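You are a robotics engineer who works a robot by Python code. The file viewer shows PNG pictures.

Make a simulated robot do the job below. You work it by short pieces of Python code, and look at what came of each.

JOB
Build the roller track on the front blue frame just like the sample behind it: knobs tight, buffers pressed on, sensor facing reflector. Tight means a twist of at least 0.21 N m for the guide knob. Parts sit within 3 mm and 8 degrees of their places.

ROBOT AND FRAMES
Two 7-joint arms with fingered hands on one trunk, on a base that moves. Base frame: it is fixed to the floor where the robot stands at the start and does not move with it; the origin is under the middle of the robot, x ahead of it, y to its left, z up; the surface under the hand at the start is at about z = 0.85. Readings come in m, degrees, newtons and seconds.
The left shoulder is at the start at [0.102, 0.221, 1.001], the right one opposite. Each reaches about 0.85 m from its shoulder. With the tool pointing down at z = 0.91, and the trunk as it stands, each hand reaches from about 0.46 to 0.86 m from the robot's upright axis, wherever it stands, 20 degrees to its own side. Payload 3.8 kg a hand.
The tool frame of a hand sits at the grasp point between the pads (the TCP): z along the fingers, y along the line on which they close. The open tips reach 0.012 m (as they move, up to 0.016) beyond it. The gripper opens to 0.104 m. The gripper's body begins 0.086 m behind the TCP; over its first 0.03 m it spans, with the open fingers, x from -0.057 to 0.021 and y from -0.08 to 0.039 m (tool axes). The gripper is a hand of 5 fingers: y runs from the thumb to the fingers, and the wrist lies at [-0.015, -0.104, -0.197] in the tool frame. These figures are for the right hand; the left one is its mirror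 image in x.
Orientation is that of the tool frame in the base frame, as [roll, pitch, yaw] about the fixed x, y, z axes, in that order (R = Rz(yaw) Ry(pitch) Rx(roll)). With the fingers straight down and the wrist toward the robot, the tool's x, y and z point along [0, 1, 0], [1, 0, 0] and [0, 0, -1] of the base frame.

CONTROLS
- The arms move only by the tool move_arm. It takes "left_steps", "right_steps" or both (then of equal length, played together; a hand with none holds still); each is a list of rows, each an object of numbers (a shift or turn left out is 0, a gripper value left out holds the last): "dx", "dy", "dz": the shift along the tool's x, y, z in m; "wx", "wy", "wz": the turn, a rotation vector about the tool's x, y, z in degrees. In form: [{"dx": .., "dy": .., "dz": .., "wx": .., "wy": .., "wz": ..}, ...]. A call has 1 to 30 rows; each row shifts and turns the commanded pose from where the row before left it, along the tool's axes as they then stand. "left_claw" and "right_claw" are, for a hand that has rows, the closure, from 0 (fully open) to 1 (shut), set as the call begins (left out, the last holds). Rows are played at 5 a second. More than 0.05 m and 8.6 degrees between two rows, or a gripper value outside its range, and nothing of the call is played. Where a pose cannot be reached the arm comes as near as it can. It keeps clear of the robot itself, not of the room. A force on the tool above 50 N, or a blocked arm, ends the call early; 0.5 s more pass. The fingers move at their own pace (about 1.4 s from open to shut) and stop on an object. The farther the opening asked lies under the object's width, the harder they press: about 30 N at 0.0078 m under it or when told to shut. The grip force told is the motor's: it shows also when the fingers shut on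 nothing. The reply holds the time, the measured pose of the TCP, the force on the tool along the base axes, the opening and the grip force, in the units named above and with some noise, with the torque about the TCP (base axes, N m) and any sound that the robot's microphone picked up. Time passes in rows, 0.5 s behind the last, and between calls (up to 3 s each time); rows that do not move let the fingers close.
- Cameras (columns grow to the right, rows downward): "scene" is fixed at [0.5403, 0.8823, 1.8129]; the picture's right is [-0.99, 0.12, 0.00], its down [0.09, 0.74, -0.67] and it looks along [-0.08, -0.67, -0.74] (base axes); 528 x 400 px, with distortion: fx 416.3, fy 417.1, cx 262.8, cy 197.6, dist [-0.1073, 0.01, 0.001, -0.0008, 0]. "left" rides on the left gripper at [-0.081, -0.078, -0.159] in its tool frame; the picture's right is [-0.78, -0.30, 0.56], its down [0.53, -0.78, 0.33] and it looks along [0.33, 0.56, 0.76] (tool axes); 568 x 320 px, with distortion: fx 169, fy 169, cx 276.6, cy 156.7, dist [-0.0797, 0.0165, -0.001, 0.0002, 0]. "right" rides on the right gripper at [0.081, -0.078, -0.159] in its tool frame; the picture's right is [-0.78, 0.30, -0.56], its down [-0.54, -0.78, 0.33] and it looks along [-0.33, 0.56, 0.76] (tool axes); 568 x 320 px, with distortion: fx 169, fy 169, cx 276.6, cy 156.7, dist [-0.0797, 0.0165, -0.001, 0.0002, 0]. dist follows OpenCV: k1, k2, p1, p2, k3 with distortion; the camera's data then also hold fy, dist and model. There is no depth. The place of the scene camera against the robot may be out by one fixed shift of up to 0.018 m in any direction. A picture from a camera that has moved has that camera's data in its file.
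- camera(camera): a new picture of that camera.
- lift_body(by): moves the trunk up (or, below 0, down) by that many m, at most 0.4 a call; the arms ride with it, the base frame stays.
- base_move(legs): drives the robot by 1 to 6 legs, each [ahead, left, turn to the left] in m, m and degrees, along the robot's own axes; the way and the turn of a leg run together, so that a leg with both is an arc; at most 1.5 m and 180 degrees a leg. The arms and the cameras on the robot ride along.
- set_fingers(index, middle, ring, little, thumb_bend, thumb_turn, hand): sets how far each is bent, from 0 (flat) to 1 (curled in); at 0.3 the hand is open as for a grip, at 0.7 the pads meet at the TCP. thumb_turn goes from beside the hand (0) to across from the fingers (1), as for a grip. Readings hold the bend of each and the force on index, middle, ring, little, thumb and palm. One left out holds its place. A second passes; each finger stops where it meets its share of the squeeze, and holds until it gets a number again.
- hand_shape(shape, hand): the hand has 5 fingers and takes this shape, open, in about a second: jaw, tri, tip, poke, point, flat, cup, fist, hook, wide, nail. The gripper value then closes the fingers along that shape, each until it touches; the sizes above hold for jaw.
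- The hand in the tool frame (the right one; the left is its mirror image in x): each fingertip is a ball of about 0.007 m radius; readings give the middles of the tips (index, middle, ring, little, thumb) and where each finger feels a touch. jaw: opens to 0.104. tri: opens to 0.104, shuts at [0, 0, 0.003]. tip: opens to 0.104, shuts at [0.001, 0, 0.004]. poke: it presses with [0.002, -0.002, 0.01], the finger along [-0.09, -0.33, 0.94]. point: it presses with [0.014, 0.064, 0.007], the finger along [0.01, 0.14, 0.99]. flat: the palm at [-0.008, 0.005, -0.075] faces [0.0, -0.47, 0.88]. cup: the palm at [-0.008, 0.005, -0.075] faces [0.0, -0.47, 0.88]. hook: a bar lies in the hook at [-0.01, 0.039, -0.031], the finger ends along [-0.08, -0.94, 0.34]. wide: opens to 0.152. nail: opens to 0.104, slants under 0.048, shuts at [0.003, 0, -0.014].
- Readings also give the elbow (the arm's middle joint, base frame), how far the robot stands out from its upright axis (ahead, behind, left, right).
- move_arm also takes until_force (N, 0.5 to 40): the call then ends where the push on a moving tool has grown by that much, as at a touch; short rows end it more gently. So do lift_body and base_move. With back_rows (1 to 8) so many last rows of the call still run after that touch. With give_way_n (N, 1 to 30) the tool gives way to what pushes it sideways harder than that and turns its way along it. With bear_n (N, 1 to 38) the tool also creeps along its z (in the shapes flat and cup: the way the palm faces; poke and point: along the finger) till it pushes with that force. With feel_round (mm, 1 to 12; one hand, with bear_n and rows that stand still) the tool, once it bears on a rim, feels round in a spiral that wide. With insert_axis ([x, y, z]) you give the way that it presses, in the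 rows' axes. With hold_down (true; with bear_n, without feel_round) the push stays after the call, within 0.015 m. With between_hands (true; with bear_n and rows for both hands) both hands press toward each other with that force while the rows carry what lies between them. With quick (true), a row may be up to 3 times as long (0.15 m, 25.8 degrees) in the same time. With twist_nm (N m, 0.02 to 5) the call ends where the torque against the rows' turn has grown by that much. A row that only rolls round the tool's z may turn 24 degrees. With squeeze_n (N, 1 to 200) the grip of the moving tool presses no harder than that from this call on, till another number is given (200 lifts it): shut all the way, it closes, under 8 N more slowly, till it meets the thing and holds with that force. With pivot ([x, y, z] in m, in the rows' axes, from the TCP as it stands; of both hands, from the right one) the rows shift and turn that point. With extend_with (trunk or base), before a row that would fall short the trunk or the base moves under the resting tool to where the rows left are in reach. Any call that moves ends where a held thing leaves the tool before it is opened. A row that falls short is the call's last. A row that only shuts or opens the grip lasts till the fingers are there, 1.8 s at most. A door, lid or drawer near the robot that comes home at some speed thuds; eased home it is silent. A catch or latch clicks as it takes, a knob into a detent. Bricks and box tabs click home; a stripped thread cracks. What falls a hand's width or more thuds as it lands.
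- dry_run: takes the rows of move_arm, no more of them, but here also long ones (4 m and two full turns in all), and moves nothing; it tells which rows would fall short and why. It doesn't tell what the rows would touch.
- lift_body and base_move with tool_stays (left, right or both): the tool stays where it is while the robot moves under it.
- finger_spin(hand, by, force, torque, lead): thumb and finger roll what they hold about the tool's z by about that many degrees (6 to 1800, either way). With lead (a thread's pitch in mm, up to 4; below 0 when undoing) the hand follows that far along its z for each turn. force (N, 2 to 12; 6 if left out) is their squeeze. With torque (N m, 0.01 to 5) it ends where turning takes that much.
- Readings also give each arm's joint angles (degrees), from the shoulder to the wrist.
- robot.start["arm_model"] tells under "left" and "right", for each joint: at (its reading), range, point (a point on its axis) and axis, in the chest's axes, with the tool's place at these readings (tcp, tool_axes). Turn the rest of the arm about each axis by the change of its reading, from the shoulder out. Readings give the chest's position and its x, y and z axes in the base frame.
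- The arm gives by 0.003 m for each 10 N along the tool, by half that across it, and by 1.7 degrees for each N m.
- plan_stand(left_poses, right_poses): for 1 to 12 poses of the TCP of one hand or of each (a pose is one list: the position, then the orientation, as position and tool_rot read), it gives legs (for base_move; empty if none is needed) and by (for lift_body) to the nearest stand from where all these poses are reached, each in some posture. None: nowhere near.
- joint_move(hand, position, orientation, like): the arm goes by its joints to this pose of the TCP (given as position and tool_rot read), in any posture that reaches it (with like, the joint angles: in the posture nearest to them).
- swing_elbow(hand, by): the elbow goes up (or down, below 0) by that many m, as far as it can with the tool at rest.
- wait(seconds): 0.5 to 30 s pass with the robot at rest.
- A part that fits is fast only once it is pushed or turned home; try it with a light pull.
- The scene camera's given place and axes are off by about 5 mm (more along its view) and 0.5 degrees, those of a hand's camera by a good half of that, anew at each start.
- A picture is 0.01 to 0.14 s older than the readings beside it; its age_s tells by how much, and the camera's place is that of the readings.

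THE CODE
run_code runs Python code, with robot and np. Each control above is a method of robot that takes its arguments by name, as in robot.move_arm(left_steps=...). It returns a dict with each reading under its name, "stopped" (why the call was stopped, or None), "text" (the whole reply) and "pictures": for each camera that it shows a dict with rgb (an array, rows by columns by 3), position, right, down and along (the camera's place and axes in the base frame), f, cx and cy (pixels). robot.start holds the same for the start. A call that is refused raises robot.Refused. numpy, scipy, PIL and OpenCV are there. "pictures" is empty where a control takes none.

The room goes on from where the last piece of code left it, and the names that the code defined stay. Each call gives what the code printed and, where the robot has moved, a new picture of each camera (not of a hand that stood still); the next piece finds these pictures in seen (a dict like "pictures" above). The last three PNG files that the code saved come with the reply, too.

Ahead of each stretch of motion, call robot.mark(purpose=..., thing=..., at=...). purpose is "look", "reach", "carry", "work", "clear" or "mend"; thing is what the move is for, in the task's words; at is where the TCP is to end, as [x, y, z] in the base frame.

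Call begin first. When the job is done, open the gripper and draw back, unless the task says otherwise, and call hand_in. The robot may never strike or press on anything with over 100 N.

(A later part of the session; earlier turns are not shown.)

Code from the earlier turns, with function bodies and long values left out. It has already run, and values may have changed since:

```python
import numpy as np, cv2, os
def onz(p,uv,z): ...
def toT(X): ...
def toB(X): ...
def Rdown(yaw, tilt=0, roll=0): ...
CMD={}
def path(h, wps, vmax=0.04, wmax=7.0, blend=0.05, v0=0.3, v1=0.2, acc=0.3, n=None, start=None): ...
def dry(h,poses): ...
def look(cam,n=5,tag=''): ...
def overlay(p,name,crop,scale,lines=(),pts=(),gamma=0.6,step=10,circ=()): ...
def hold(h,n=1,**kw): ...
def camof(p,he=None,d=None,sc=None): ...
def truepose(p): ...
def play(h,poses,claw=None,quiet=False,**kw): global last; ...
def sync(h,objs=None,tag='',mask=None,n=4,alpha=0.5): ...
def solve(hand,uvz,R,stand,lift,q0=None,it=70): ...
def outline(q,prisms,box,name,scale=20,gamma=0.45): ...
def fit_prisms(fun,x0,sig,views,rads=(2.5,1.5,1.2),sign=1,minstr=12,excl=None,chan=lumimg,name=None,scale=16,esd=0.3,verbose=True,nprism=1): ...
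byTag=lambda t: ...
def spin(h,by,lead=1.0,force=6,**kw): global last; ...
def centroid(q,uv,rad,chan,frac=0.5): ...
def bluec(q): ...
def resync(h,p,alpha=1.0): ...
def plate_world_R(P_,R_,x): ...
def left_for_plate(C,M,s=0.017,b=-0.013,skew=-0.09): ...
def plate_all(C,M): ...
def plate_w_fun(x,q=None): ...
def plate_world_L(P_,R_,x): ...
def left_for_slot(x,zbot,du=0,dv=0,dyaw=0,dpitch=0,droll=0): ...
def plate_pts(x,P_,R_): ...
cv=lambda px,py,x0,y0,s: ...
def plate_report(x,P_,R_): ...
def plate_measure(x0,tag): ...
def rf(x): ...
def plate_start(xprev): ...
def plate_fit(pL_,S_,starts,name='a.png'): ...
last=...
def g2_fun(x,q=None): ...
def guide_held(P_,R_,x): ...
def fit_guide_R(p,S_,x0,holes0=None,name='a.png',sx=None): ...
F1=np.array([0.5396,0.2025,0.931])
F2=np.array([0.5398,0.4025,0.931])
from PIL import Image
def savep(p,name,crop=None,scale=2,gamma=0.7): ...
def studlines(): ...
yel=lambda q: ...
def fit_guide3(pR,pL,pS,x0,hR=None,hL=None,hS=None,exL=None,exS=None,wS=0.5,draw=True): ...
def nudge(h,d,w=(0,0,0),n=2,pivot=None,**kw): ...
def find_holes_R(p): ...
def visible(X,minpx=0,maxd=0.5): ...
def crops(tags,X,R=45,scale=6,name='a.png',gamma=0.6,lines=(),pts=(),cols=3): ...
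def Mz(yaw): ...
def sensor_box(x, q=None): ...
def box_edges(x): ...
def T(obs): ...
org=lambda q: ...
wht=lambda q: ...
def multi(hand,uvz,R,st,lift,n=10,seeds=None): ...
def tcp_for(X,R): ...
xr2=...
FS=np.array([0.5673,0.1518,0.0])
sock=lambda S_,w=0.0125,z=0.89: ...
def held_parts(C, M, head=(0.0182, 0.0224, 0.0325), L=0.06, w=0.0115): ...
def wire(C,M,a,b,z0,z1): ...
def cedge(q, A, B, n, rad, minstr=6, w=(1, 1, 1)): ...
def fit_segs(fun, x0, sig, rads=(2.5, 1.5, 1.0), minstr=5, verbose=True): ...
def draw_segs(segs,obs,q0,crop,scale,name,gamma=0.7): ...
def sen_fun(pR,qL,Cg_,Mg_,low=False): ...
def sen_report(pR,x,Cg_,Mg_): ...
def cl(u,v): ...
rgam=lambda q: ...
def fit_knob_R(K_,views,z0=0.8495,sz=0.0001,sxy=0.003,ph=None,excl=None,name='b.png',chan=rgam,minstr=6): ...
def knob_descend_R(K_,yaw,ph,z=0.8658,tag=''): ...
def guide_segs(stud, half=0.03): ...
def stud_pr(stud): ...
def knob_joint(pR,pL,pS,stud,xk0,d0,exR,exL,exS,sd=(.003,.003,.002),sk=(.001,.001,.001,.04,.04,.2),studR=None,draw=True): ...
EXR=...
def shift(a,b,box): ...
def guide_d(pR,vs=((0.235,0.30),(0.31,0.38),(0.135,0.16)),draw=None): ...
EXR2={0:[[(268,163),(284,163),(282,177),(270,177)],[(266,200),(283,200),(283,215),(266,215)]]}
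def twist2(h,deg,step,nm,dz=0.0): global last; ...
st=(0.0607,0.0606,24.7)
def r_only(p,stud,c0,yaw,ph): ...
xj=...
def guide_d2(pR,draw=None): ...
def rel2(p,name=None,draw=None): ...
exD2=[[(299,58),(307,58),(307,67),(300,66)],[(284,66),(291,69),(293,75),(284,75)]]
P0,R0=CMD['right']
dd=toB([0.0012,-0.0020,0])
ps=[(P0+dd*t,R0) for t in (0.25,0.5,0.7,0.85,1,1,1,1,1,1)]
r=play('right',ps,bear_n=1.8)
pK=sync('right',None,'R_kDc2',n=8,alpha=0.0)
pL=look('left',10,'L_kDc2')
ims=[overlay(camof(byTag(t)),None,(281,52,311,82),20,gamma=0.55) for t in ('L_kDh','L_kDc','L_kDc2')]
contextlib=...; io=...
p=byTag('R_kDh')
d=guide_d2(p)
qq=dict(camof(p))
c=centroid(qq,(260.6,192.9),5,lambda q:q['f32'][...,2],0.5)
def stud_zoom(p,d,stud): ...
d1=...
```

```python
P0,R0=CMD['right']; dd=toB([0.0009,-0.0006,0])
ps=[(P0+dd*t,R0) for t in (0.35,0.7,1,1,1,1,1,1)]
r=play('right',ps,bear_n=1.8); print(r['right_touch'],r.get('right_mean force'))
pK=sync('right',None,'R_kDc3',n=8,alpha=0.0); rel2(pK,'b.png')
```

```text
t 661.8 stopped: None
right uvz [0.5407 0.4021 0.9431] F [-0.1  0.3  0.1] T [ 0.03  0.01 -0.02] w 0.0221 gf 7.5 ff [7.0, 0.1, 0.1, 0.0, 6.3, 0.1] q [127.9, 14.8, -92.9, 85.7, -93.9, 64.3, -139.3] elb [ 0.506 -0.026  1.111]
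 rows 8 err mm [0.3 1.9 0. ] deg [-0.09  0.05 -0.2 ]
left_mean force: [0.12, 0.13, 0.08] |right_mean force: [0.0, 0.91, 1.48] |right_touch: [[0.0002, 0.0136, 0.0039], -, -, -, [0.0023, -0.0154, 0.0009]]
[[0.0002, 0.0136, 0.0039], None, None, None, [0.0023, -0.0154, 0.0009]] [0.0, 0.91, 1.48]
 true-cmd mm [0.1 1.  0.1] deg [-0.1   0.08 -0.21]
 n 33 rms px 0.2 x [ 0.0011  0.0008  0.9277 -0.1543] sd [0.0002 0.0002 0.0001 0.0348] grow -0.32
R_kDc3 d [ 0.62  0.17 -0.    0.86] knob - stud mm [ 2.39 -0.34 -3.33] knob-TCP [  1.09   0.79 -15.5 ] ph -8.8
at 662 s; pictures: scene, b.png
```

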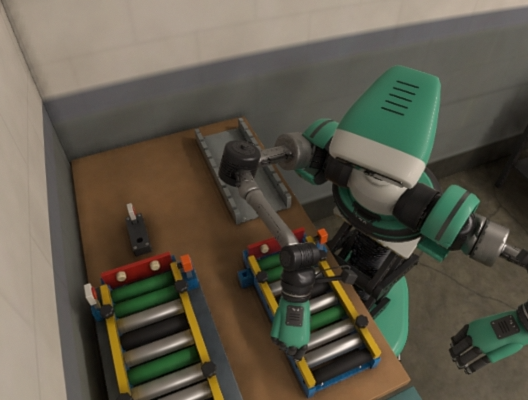

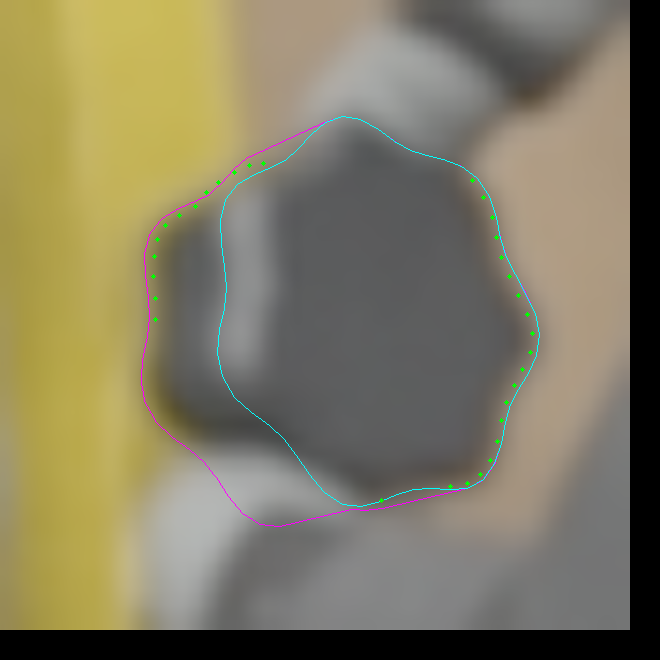

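```python
r=hold('right',6,bear_n=2.5); print(r['right_touch'],r.get('right_mean force'))
pK=sync('right',None,'R_kDc4',n=8,alpha=0.0); rel2(pK,'b.png')
```

```text
t 663.3 stopped: None
right uvz [0.5398 0.4014 0.9389] F [0.5 2.5 1.4] T [ 0.01  0.01 -0.01] w 0.0241 gf 7.8 ff [8.5, 0.0, 0.1, 0.0, 5.9, 0.1] q [127.5, 15.0, -93.2, 86.2, -94.6, 63.7, -138.8] elb [ 0.509 -0.026  1.109]
 rows 6 err mm [-0.6  1.2  0. ] deg [-0.   0.  -0.2]
left_mean force: [0.03, 0.21, -0.2] |right_mean force: [0.17, 1.37, 0.15] |right_touch: [[0.0004, 0.0136, 0.0034], -, -, -, [0.0006, -0.0148, 0.0007]]
[[0.0004, 0.0136, 0.0034], None, None, None, [0.0006, -0.0148, 0.0007]] [0.17, 1.37, 0.15]
 true-cmd mm [-0.1  2.2  0.1] deg [ 0.06  0.05 -0.16]
 n 33 rms px 0.18 x [ 0.0013  0.001   0.9235 -0.1616] sd [0.0002 0.0002 0.0001 0.0348] grow -0.17
R_kDc4 d [ 0.59 -1.29 -0.01  0.92] knob - stud mm [ 2.41 -0.39 -7.47] knob-TCP [  1.34   0.96 -15.49] ph -9.3
at 663 s; pictures: scene, right, b.png
```

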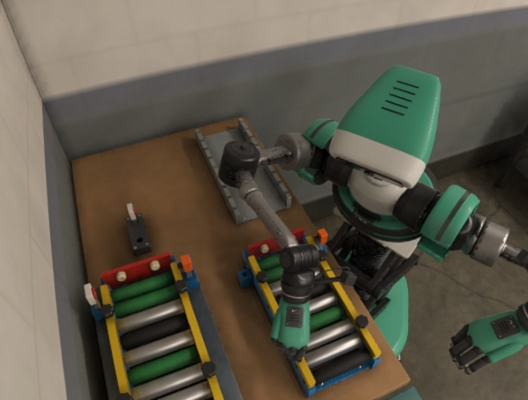

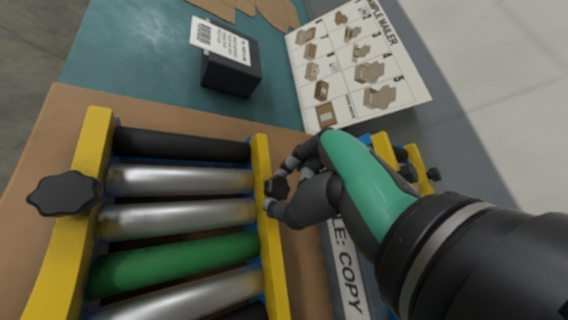

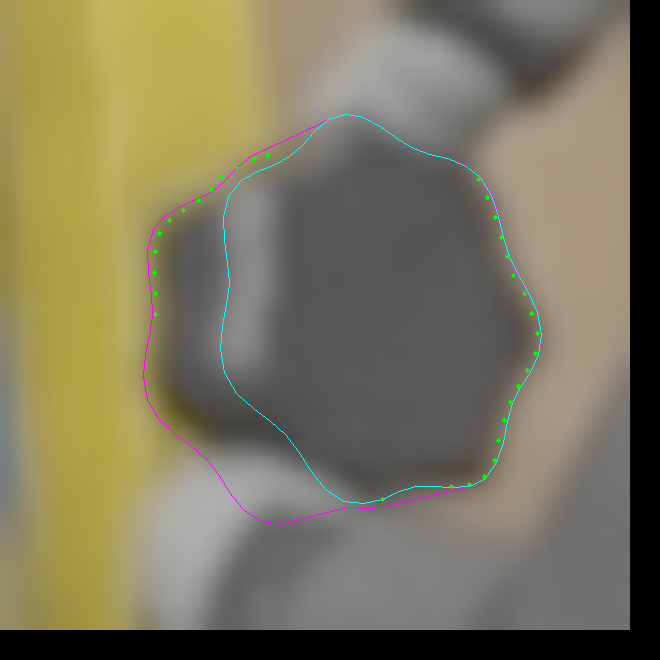

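```python
robot.mark(purpose='work',thing='guide knob',at=toB([F2[0],F2[1],0.936]).tolist())
P0,R0=CMD['right']; P1=P0+toB([0.0002,0.0012,0])
r=play('right',[(P1,R0)]*2,bear_n=2.5)
z0=toT(r['right_position'])[2]
if z0>0.937:
    r=spin('right',1110,lead=1.0)
    pK=sync('right',None,'R_kDs',n=6,alpha=0.0); pL=look('left',6,'L_kDs'); q=camof(pK)
    Kf,ph=fit_knob_R(F2[:2],[q],z0=0.9222,excl=EXR2,name='a.png')
    P_,R_=truepose(pK); hc=R_.T@(toB(Kf+[0,0,0.0128])-P_); print(Kf,'head centre in tool',hc.round(4),'TCP',toT(P_))
    print(fit_knob_R(F2[:2]+[0.001,0],[camof(pL)],z0=0.922,sz=0.004,sxy=0.0002,excl={0:[[(300,60),(309,60),(309,70),(302,69)],[(286,69),(293,72),(295,78),(286,78)]]},name='b.png'))
```

```text
t 663.9 stopped: None
right uvz [0.54   0.4015 0.9388] F [-0.1  1.2  2.1] T [ 0.01 -0.01 -0.03] w 0.0243 gf 7.4 ff [8.1, 0.0, 0.0, 0.1, 6.9, 0.0] q [127.4, 14.8, -93.2, 85.9, -94.5, 63.8, -139.0] elb [ 0.509 -0.028  1.109]
 rows 2 err mm [-0.6  0.1  0. ] deg [-0.09  0.05 -0.2 ]
right_touch: [[-0.0003, 0.0131, 0.003], -, -, -, [0.0008, -0.015, 0.0005]]
t 715.5 stopped: None
right uvz [0.5401 0.4022 0.9356] F [-0.3 -0.  -0.5] T [0.   0.   0.02] w 0.0317 gf 0.0 ff [0.1, 0.0, 0.1, 0.1, 0.1, 0.0] q [127.2, 14.8, -93.4, 86.1, -94.8, 63.5, -138.8] elb [ 0.507 -0.024  1.106]
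{'stopped': None, 'clock': 715.5, 'fingers rolled': 1109.0, 'strokes': 26} [-179.9, 0.0, 165.1]
 true-cmd mm [ 0.5  0.7 -0.1] deg [0.02 0.03 0.03]
 n 41 rms px 0.13 x [0.0006 0.0001 0.9222 0.2478] sd [0.0002 0.0002 0.0001 0.0292] grow -0.48
[0.5404 0.4026 0.9222] head centre in tool [ 0.     -0.0004  0.0005] TCP [0.5406 0.4029 0.9355]
 n 46 rms px 0.23 x [-0.0001 -0.0008  0.9225  0.3265] sd [0.0002 0.0004 0.0004 0.0724] grow 0.12
(array([0.5407, 0.4017, 0.9225]), np.float64(0.32653448562163434))
at 715 s; pictures: scene, right, a.png, b.png
```

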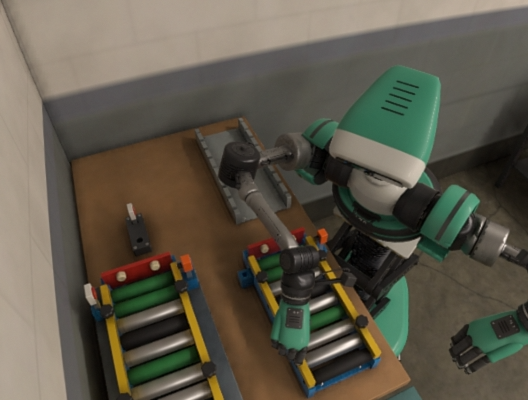

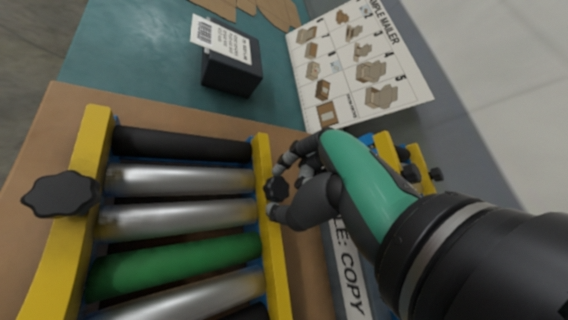

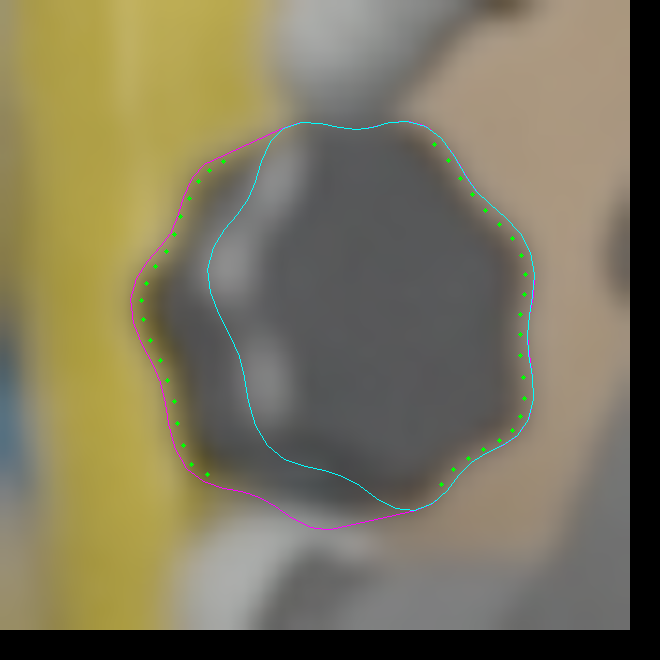

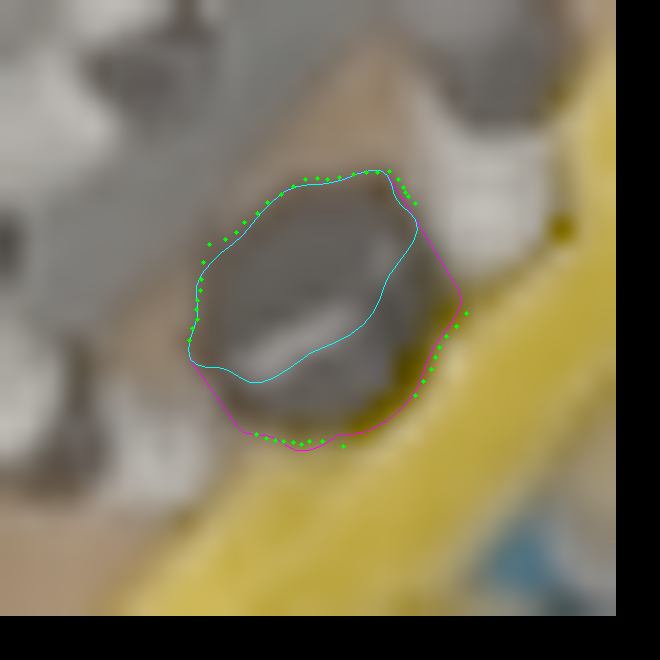

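```python
r=hold('right',3,claw=1.0,squeeze_n=25); print(r['right_touch'])
if r['right_grip_width']>0.015:
    r=twist2('right',87,3,0.29)
    print([l for l in last['text'].split('\n') if 'allow' in l])
```

```text
t 717.2 stopped: None
right uvz [0.5399 0.4018 0.9353] F [-0.3  0.1  0.9] T [-0.    0.02 -0.04] w 0.023 gf 11.5 ff [9.6, 0.0, 0.0, 0.1, 10.3, 0.0] q [127.2, 14.9, -93.5, 86.2, -94.8, 63.5, -138.7] elb [ 0.507 -0.024  1.106]
 rows 3 err mm [-0.2 -0.5 -0.3] deg [ 0. -0.  0.]
left_mean force: [-0.02, -0.1, 0.17] |right_mean force: [-0.04, -0.9, -0.06] |right_touch: [[0.0007, 0.0137, 0.0028], -, -, -, [-0.0017, -0.016, 0.0034]]
[[0.0007, 0.0137, 0.0028], None, None, None, [-0.0017, -0.016, 0.0034]]
t 723.4 stopped: None
right uvz [0.5403 0.4022 0.9348] F [-1.8 -3.2  1.2] T [-0.03 -0.13  0.13] w 0.0205 gf 25.2 ff [23.0, 0.0, 0.0, 0.0, 23.5, 0.0] q [129.3, -15.7, -97.0, 52.6, -99.7, 109.3, -67.5] elb [0.428 0.11  1.106]
[-179.9, 0.3, 78.5] [[-0.0007, 0.0135, 0.0039], None, None, None, [-0.0013, -0.0153, 0.0012]] [-0.034 -0.125  0.13 ]
["right joints allow a turn about the tool's z of: [10.0, -110.0]"]
at 723 s; pictures: scene, right
```

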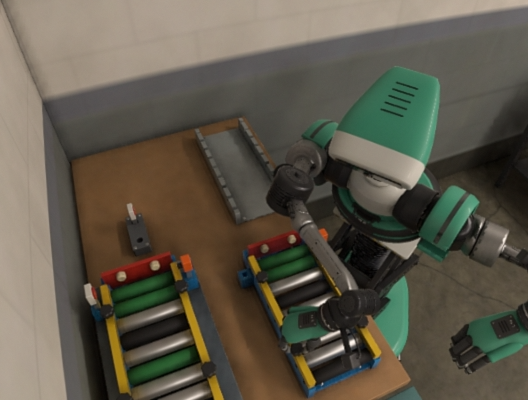

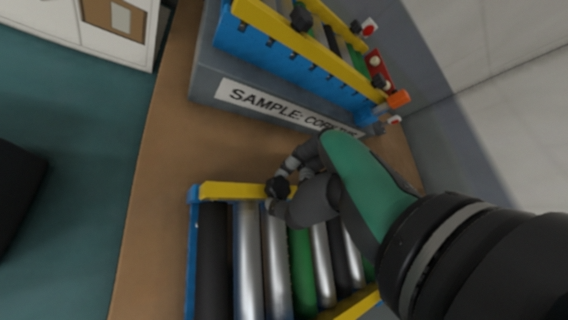

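```python
P0,R0=CMD['right']; P1=toB([0.5403,0.4025,0.9358]); Rb=Rdown(24.5)
r=hold('right',1,claw=0.62)
ps=path('right',[(toT(P1),Rb)],wmax=8.4,v0=0.6,v1=0.5)
r=play('right',ps)
r=hold('right',3,claw=1.0,squeeze_n=25); print(r['right_touch'])
t0=toT(r['right_ft_torque'])[2]
if r['right_grip_width']>0.015:
    r=twist2('right',54,3,0.29)
    print([l for l in last['text'].split('\n') if 'allow' in l])
```

```text
t 724.9 stopped: None
right uvz [0.5402 0.4027 0.9345] F [0.  0.9 0.1] T [-0.    0.03  0.  ] w 0.0397 gf 0.1 ff [0.1, 0.0, 0.0, 0.0, 0.0, 0.0] q [129.4, -15.8, -97.0, 52.3, -99.7, 109.3, -67.6] elb [0.428 0.109 1.103]
 rows 1 err mm [-0.1  0.5 -0.3] deg [ 0.05  0.09 -0.1 ]
left_mean force: [-0.03, -0.04, -0.16] |right_mean force: [-0.17, -0.73, -0.9]
t 727.1 stopped: None
right uvz [0.54   0.4011 0.9354] F [ 0.2  0.5 -0.2] T [-0.02  0.01  0.02] w 0.0397 gf 0.1 ff [0.0, 0.0, 0.0, 0.1, 0.0, 0.1] q [129.3, 5.9, -93.5, 83.2, -105.5, 83.5, -101.0] elb [0.49  0.016 1.117]
 rows 8 err mm [-0.3 -1.4 -0.4] deg [ 0.03 -0.31 -0.1 ]
t 729.0 stopped: None
right uvz [0.5418 0.403  0.9347] F [-0.3 -1.6  0.1] T [ 0.01 -0.05 -0.09] w 0.0209 gf 25.2 ff [22.4, 0.0, 0.0, 0.0, 22.9, 0.1] q [129.3, 5.9, -93.6, 83.2, -105.6, 83.5, -100.7] elb [0.489 0.017 1.115]
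 rows 3 err mm [ 1.5  0.5 -1.1] deg [ 0.21 -0.46 -0.3 ]
left_mean force: [0.1, 0.03, 0.02] |right_mean force: [0.3, -0.3, 0.04] |right_touch: [[0.0007, 0.0123, 0.0045], -, -, -, [0.0005, -0.0159, 0.0025]]
[[0.0007, 0.0123, 0.0045], None, None, None, [0.0005, -0.0159, 0.0025]]
t 733.9 stopped: stopped in row 14 (right hand): the torque grew by the amount asked; the commanded pose is now the measured one
right uvz [0.542  0.4027 0.9345] F [-1.5 -2.3  0.5] T [0.03 0.   0.28] w 0.0199 gf 25.0 ff [24.3, 0.0, 0.0, 0.0, 24.5, 0.0] q [130.4, -8.9, -96.5, 64.7, -101.8, 102.8, -73.5] elb [0.451 0.081 1.114]
[179.5, -0.3, 91.9] [[-0.0002, 0.0127, 0.0023], None, None, None, [-0.0002, -0.0158, 0.0003]] [0.032 0.002 0.28 ]
["right joints allow a turn about the tool's z of: [20.0, -90.0]"]
at 734 s; pictures: scene, right
```

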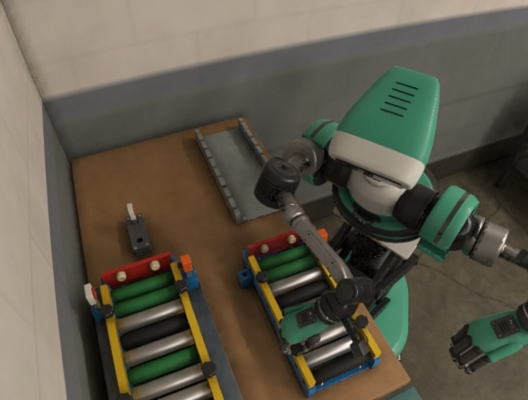

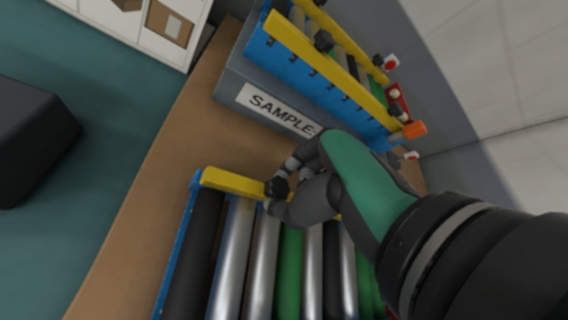

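```python
Pc=toT(CMD['right'][0]); Rr=Rdown(0); RF=np.array([0.8005,-0.1445,0.0])
hov=tcp_for(RF+[0,0,0.972],Rr)
wps=[(Pc+[0,0,0.055],Rdown(-8)),([0.61,0.03,1.02],Rdown(0)),(hov+[-0.015,0.01,0.03],Rr),(hov,Rr)]
ps=path('right',wps,vmax=0.045,wmax=7.5,blend=[0.03,0.1,0.02],v0=0.25,v1=0.2)
t=dry('right',ps+[(toB(hov-[0,0,0.04]),Rr)]); print(len(ps),t[:200])
q=np.array(last['right_joint angles'])
for P,R in ps[1::3]:
    q,m,e=solve('right',toT(P),R,st,0.008,q,it=30); print(toT(P).round(3),q,m,e)
if t.startswith('every'):
    robot.mark(purpose='clear',thing='guide knob',at=toB(Pc+[0,0,0.055]).tolist())
    r=hold('right',1,claw=0.6)
    robot.mark(purpose='reach',thing='reflector',at=toB(tcp_for(RF+[0,0,0.933],Rr)).tolist())
    r=play('right',ps)
    pF=sync('right',None,'R_refh',n=6,alpha=0.0); Sx=look('scene',6,'S_refh'); pL=look('left',6,'L_kDdone')
    print('knob D seated',fit_knob_R(F2[:2],[camof(pL),camof(Sx)],z0=0.922,sz=0.004,sxy=0.002,name='a.png'))
    crops([pF],[0.80,-0.1445,0.92],R=40,scale=10,cols=1,lines=box_edges(xr2),name='c.png')
```

```text
19 every row is in reach
right fingertips at the last pose, as now bent (base frame): [[0.822, 0.072, 0.931], [0.806, 0.06, 0.994], [0.809, 0.042, 1.0], [0.81, 0.031, 1.006], [0.787, 0.063, 0.932]]
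[0.542 0.402 0.969] [137. -10. -99.  62. -95. 100. -79.] 13.2 [0.44 0.08 1.14]
[0.562 0.294 0.998] [143.  14. -98.  90. -92.  99. -79.] 15.7 [ 0.48 -0.04  1.17]
[0.585 0.168 1.009] [144.  40. -95. 111. -95. 101. -87.] 13.6 [ 0.49 -0.17  1.15]
[0.62  0.045 1.016] [ 140.   64.  -87.  120.  -99.  103. -105.] 12.0 [ 0.47 -0.27  1.09]
[ 0.7   -0.054  1.013] [ 131.   76.  -81.  110. -105.   97. -127.] 18.0 [ 0.44 -0.31  1.05]
[ 0.787 -0.135  1.   ] [ 126.   77.  -80.   90. -108.   88. -145.] 26.7 [ 0.44 -0.31  1.04]
t 735.4 stopped: None
right uvz [0.5408 0.4015 0.9361] F [ 0.2 -0.4 -0.7] T [-0.   -0.01  0.  ] w 0.0423 gf 0.0 ff [0.0, 0.0, 0.1, 0.0, 0.0, 0.1] q [130.4, -9.2, -96.4, 64.3, -101.7, 103.1, -73.3] elb [0.447 0.08  1.117]
 rows 1 err mm [-1.1 -1.1  1.6] deg [ 0.   0.  -0.3]
left_mean force: [0.26, -0.05, 0.05] |right_mean force: [0.25, -0.46, -0.52]
t 739.8 stopped: None
right uvz [ 0.7955 -0.1467  0.9753] F [-0.3  0.1 -0.2] T [ 0.04 -0.02  0.  ] w 0.0423 gf 0.1 ff [0.0, 0.0, 0.0, 0.0, 0.1, 0.0] q [134.5, 78.3, -93.7, 89.1, -106.3, 81.9, -145.7] elb [ 0.432 -0.316  1.049]
 rows 19 err mm [-5.6 -2.2 -0.3] deg [-0.1  0.1 -0.6]
 true-cmd mm [-4.8 -3.3  0.2] deg [-0.15  0.08 -0.58]
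 n 114 rms px 0.26 x [ 0.0006 -0.0007  0.9226  0.291 ] sd [0.0002 0.0002 0.0003 0.0375] grow -0.06
knob D seated (array([0.5404, 0.4018, 0.9226]), np.float64(0.29103433408823376))
at 740 s; pictures: scene, right, a.png, c.png
```

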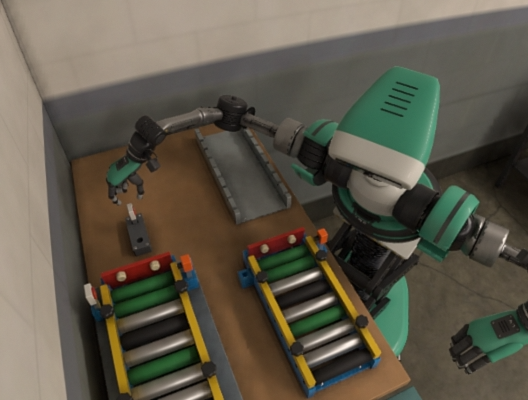

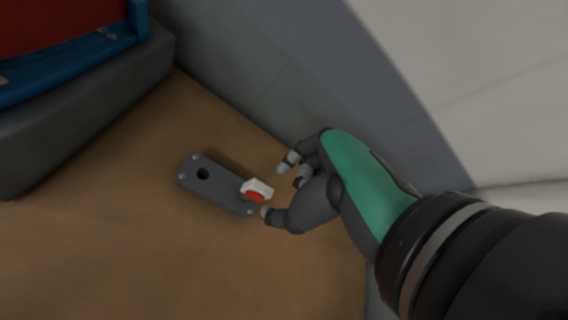

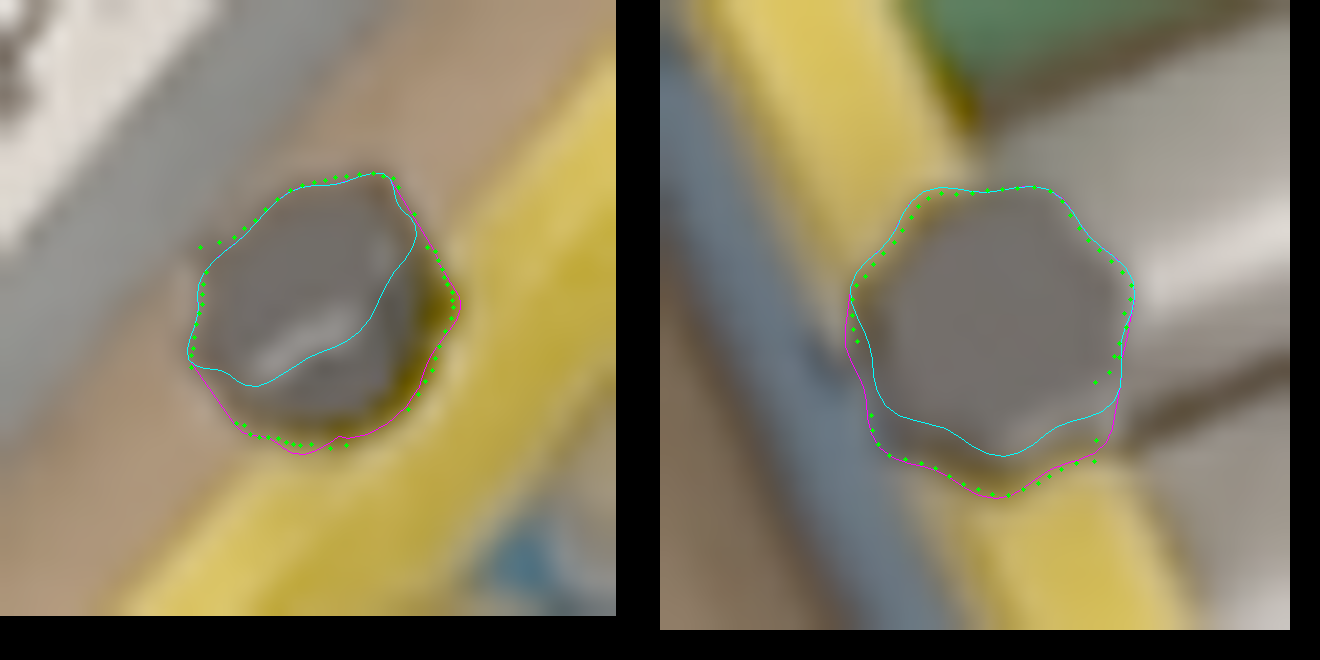

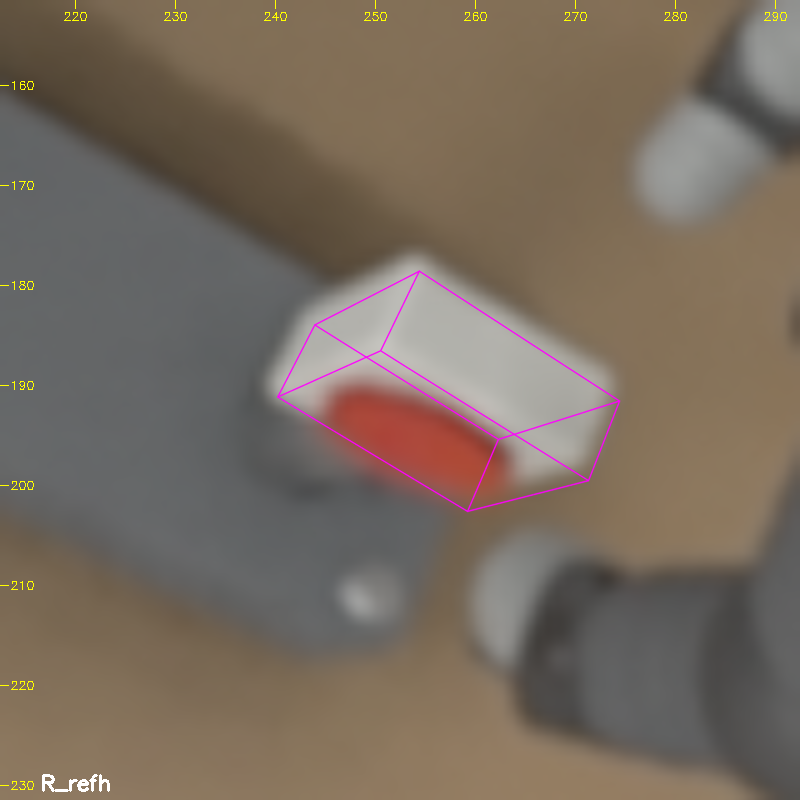

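```python
qF=camof(pF)
exF={0:[[(243,191),(264,196),(264,205),(243,200)]]}
xr3=fit_prisms(sensor_box,[0.8015,-0.1435,0,0.014,0.034,0.9109,0.9448],[.003,.003,.06,.0007,.0005,.0006,.0006],[qF],rads=(3,2,1.5),sign=-1,chan=wht,minstr=10,excl=exF,name='a.png')
print(np.degrees(xr3[2]))
resync('right',pF,0.6)
Rr=Rdown(np.degrees(xr3[2])*0.5)
Pg=tcp_for(np.array([xr3[0]-0.0003,xr3[1],0.932]),Rr)
ps=path('right',[(Pg+[0,0,0.025],Rr),(Pg,Rr)],vmax=0.011,blend=0.01,v0=0.3,v1=0.3,acc=0.25)
r=play('right',ps,claw=0.65,squeeze_n=14)
pF2=sync('right',None,'R_refg',n=6,alpha=0.0); qF2=camof(pF2)
xr4=fit_prisms(sensor_box,xr3,[.003,.003,.03,.0003,.0003,.0004,.0004],[qF2],rads=(3,2,1.5),sign=-1,chan=wht,minstr=10,excl={0:[[(255,191),(285,196),(285,215),(255,215)]]},name='b.png')
P_,R_=truepose(pF2); print('pinch mid',toT(P_+R_@np.mean([r['right_fingertips'][0],r['right_fingertips'][4]],0)),r['right_fingertips'][::4])
```

```text
n 30 rms px 0.18 x [ 0.8018 -0.1436 -0.0055  0.0134  0.0338  0.9109  0.9447] sd [0.0003 0.0003 0.0189 0.0005 0.0004 0.0006 0.0006] grow -0.07
-0.3175424487824801
 resync mm [-4.8 -3.3  0.2] deg [-0.15  0.08 -0.58]
t 741.4 stopped: None
right uvz [ 0.7982 -0.1441  0.9365] F [ 0.5 -0.2  0.5] T [-0.01  0.02  0.01] w 0.0356 gf 0.0 ff [0.0, 0.0, 0.1, 0.1, 0.0, 0.1] q [130.3, 80.1, -95.0, 91.4, -107.4, 76.7, -144.0] elb [ 0.428 -0.321  1.037]
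 rows 7 err mm [-3.9 -0.5  0.9] deg [-0.1   0.1   0.16]
 true-cmd mm [-2.4 -0.8  0.6] deg [-0.16  0.08  0.12]
 n 25 rms px 0.51 x [ 0.8003 -0.1444  0.0059  0.0133  0.034   0.911   0.9447] sd [0.0004 0.0003 0.0221 0.0003 0.0003 0.0004 0.0004] grow 0.03
pinch mid [ 0.7994 -0.1446  0.9324] [[0.0, 0.0252, 0.004], [-0.0004, -0.0259, 0.0036]]
at 741 s; pictures: scene, right, a.png, b.png
```

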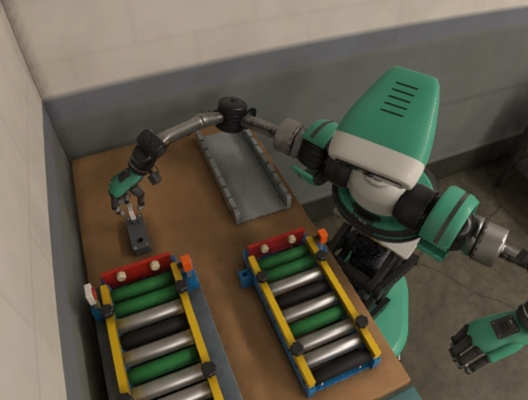

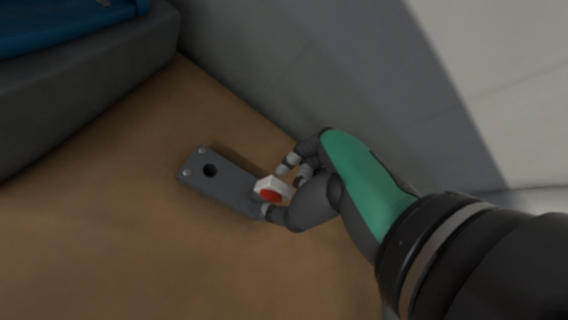

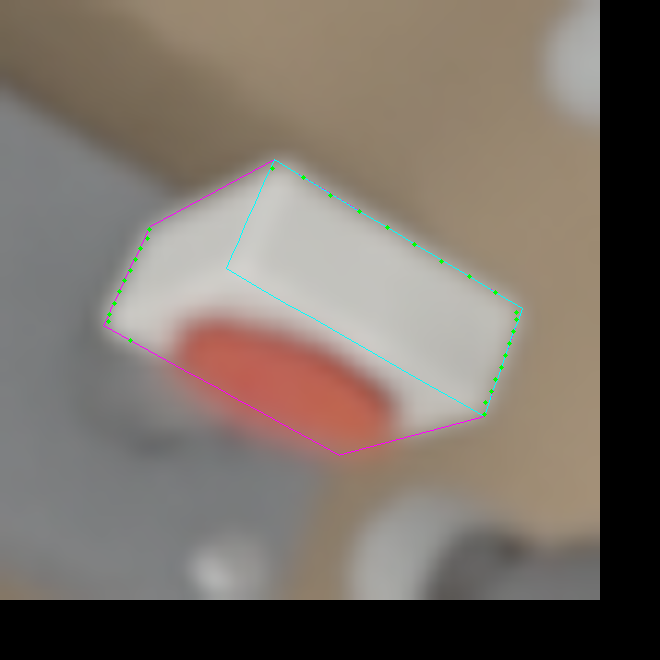

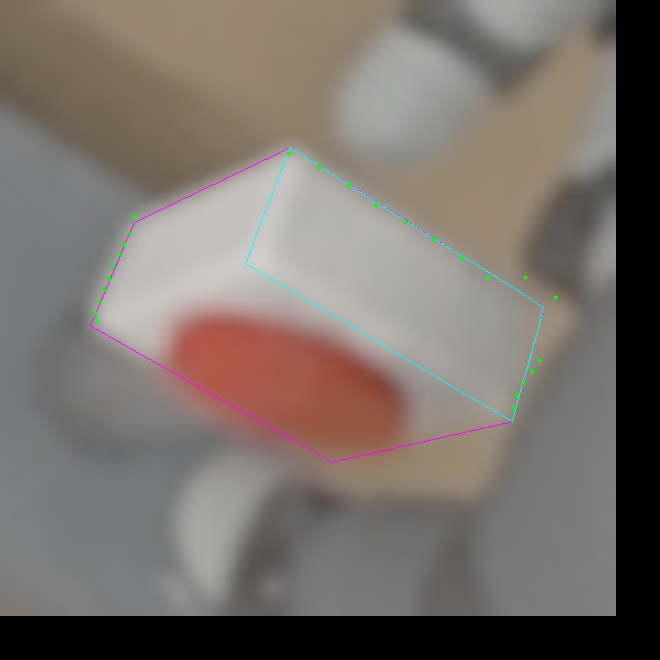

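```python
r=hold('right',3,claw=1.0,squeeze_n=14); print(r['right_touch'],r['right_fingertips'][::4])
ok=0.008<r['right_grip_width']<0.02
if ok:
    robot.mark(purpose='carry',thing='reflector',at=toB([FS[0],FS[1],0.949]).tolist())
    Pc=toT(CMD['right'][0])
    ps=path('right',[(Pc+[0,0,0.04],None)],vmax=0.005,v0=0.4,v1=1.0)
    r=play('right',ps,until_force=6); print(r['right_touch'])
    ok=r['stopped'] is None and r['right_grip_width']>0.008
if ok:
    Pc=toT(CMD['right'][0]); hq=np.array([FS[0]-0.0005,FS[1],0.987])
    wps=[(Pc+[-0.015,0.01,0.04],None),([0.61,0.03,1.035],Rdown(0)),(hq+[0,0,0.045],Rdown(0)),(hq,Rdown(0))]
    ps=path('right',wps,vmax=0.038,blend=[0.02,0.08,0.025],v0=0.4,v1=0.2)
    t=dry('right',ps); print(len(ps),t[:60])
    if t.startswith('every'):
        r=play('right',ps+[ps[-1]]); print(r['right_touch'])
        pF3=sync('right',None,'R_refs',n=8,alpha=0.0); Sx=look('scene',8,'S_refs'); pL=look('left',4,'L_refs')
        P_,R_=truepose(pF3); Pg_,Rg_=truepose(pF2)
        Cr=Rg_.T@(toB([xr4[0],xr4[1],0.9278])-Pg_); Mr=Rg_.T@Mz(0.0)
        C=P_+R_@Cr; M=R_@Mr
        ln=wire(C,M,0.0134,0.034,-0.017,0.017)+wire(C,M,0.012,0.012,-0.017-0.058,-0.017)+sock(FS)
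        overlay(camof(pF3),'a.png',(228,163,298,223),14,lines=ln); overlay(camof(pF3),'b.png',(228,163,298,223),14)
        overlay(camof(Sx),'c.png',(220,235,270,295),15,lines=ln)
```

```text
t 743.5 stopped: None
right uvz [ 0.798  -0.1442  0.9363] F [ 0.3  0.  -0.1] T [-0.   -0.01  0.  ] w 0.0124 gf 14.1 ff [13.2, 0.0, 0.0, 0.0, 13.2, 0.0] q [130.2, 80.1, -95.0, 91.4, -107.4, 76.6, -144.0] elb [ 0.425 -0.324  1.038]
 rows 3 err mm [-4.1 -0.6  0.7] deg [-0.1   0.1   0.16]
left_mean force: [-0.2, 0.0, -0.1] |right_mean force: [0.02, -0.07, -0.02] |right_touch: [[-0.0002, 0.0075, 0.0032], -, -, -, [-0.0002, -0.0088, 0.0032]]
[[-0.0002, 0.0075, 0.0032], None, None, None, [-0.0002, -0.0088, 0.0032]] [[0.0016, 0.0123, 0.0036], [-0.0003, -0.0135, 0.0027]]
t 745.8 stopped: None
right uvz [ 0.8006 -0.1436  0.9762] F [1.2 0.4 0. ] T [-0.    0.02 -0.02] w 0.0124 gf 14.0 ff [13.2, 0.0, 0.0, 0.0, 13.1, 0.0] q [133.3, 77.5, -92.6, 88.1, -106.3, 81.6, -146.3] elb [ 0.433 -0.313  1.047]
 rows 9 err mm [-1.5 -0.   0.6] deg [-0.1   0.1   0.16]
right_touch: [[0.0008, 0.0083, 0.0036], -, -, -, [-0.0002, -0.009, 0.0026]]
[[0.0008, 0.0083, 0.0036], None, None, None, [-0.0002, -0.009, 0.0026]]
15 every row is in reach
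right fingertips at the last pose, as 
t 749.3 stopped: None
right uvz [0.5656 0.1516 0.9876] F [-0.5  0.4 -1. ] T [-0.03 -0.04  0.  ] w 0.0123 gf 13.7 ff [13.0, 0.0, 0.0, 0.0, 13.0, 0.1] q [141.1, 45.5, -92.5, 119.6, -96.9, 101.4, -85.6] elb [ 0.493 -0.187  1.13 ]
 rows 16 err mm [-1.2 -0.2  0.6] deg [ 0.2 -0.1 -0.1]
right_touch: [[0.0005, 0.007, 0.0035], -, -, -, [0.0003, -0.009, 0.0032]]
[[0.0005, 0.007, 0.0035], None, None, None, [0.0003, -0.009, 0.0032]]
 true-cmd mm [-0.7 -0.5  0.4] deg [ 0.17 -0.12 -0.11]
at 749 s; pictures: scene, right, a.png, b.png, c.png
```

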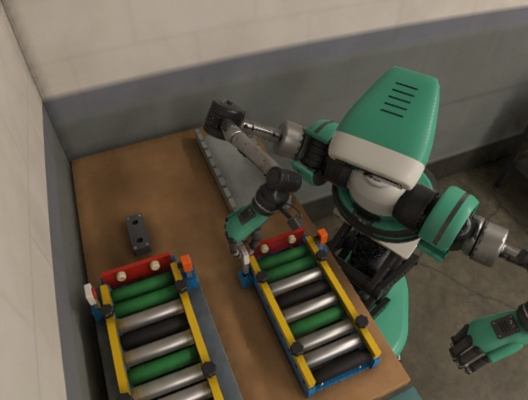

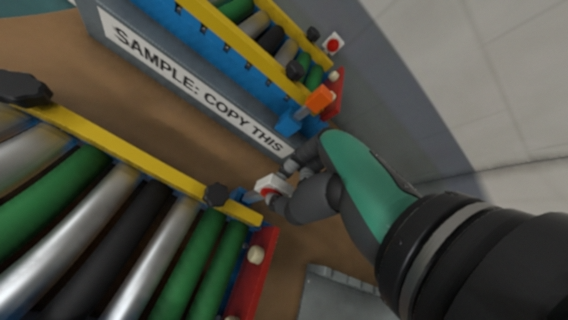

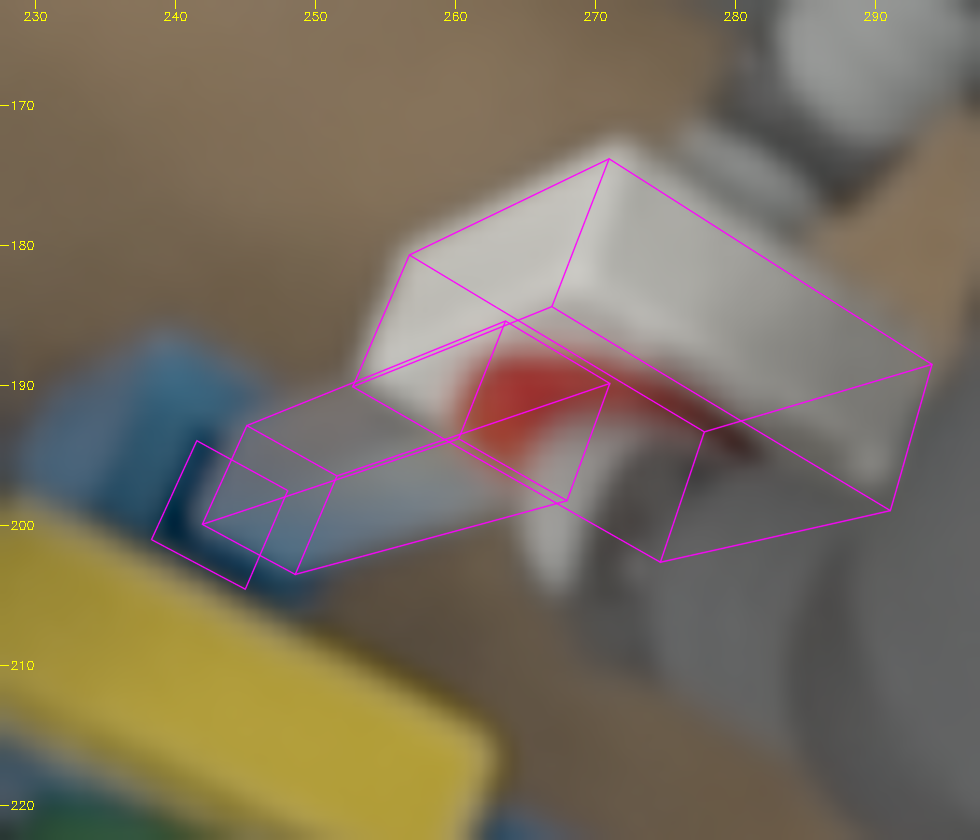

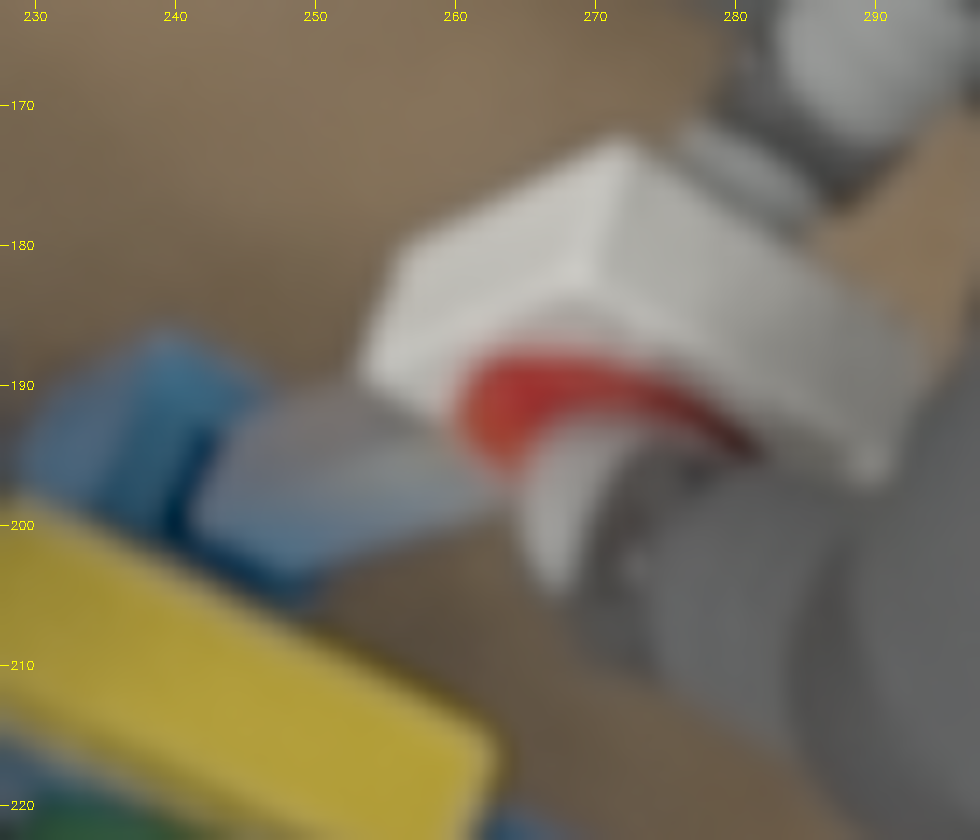

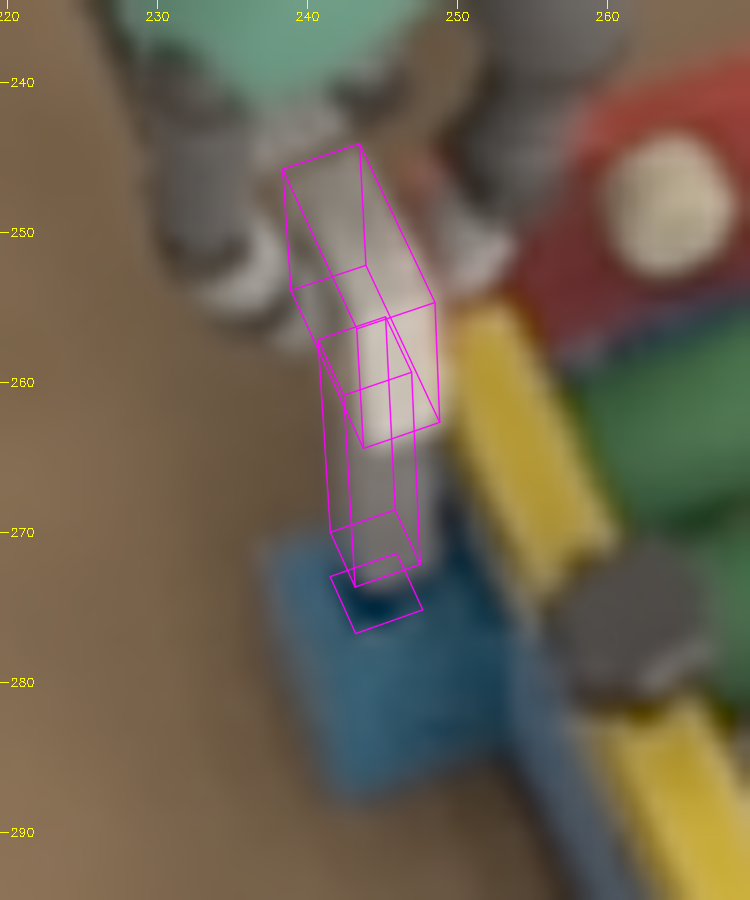

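```python
blk=lambda S_,a=0.016,z=0.89:[[S_+[i*a,j*a,z] for i,j in ((-1,-1),(1,-1),(1,1),(-1,1),(-1,-1))]]
crops(['hoverGd1','L_slot8','seat2','S_refh'],FS+[0,0,0.885],R=22,scale=14,cols=2,lines=sock(FS)+blk(FS),name='a.png')
```

```text
at 749 s; pictures: a.png
```

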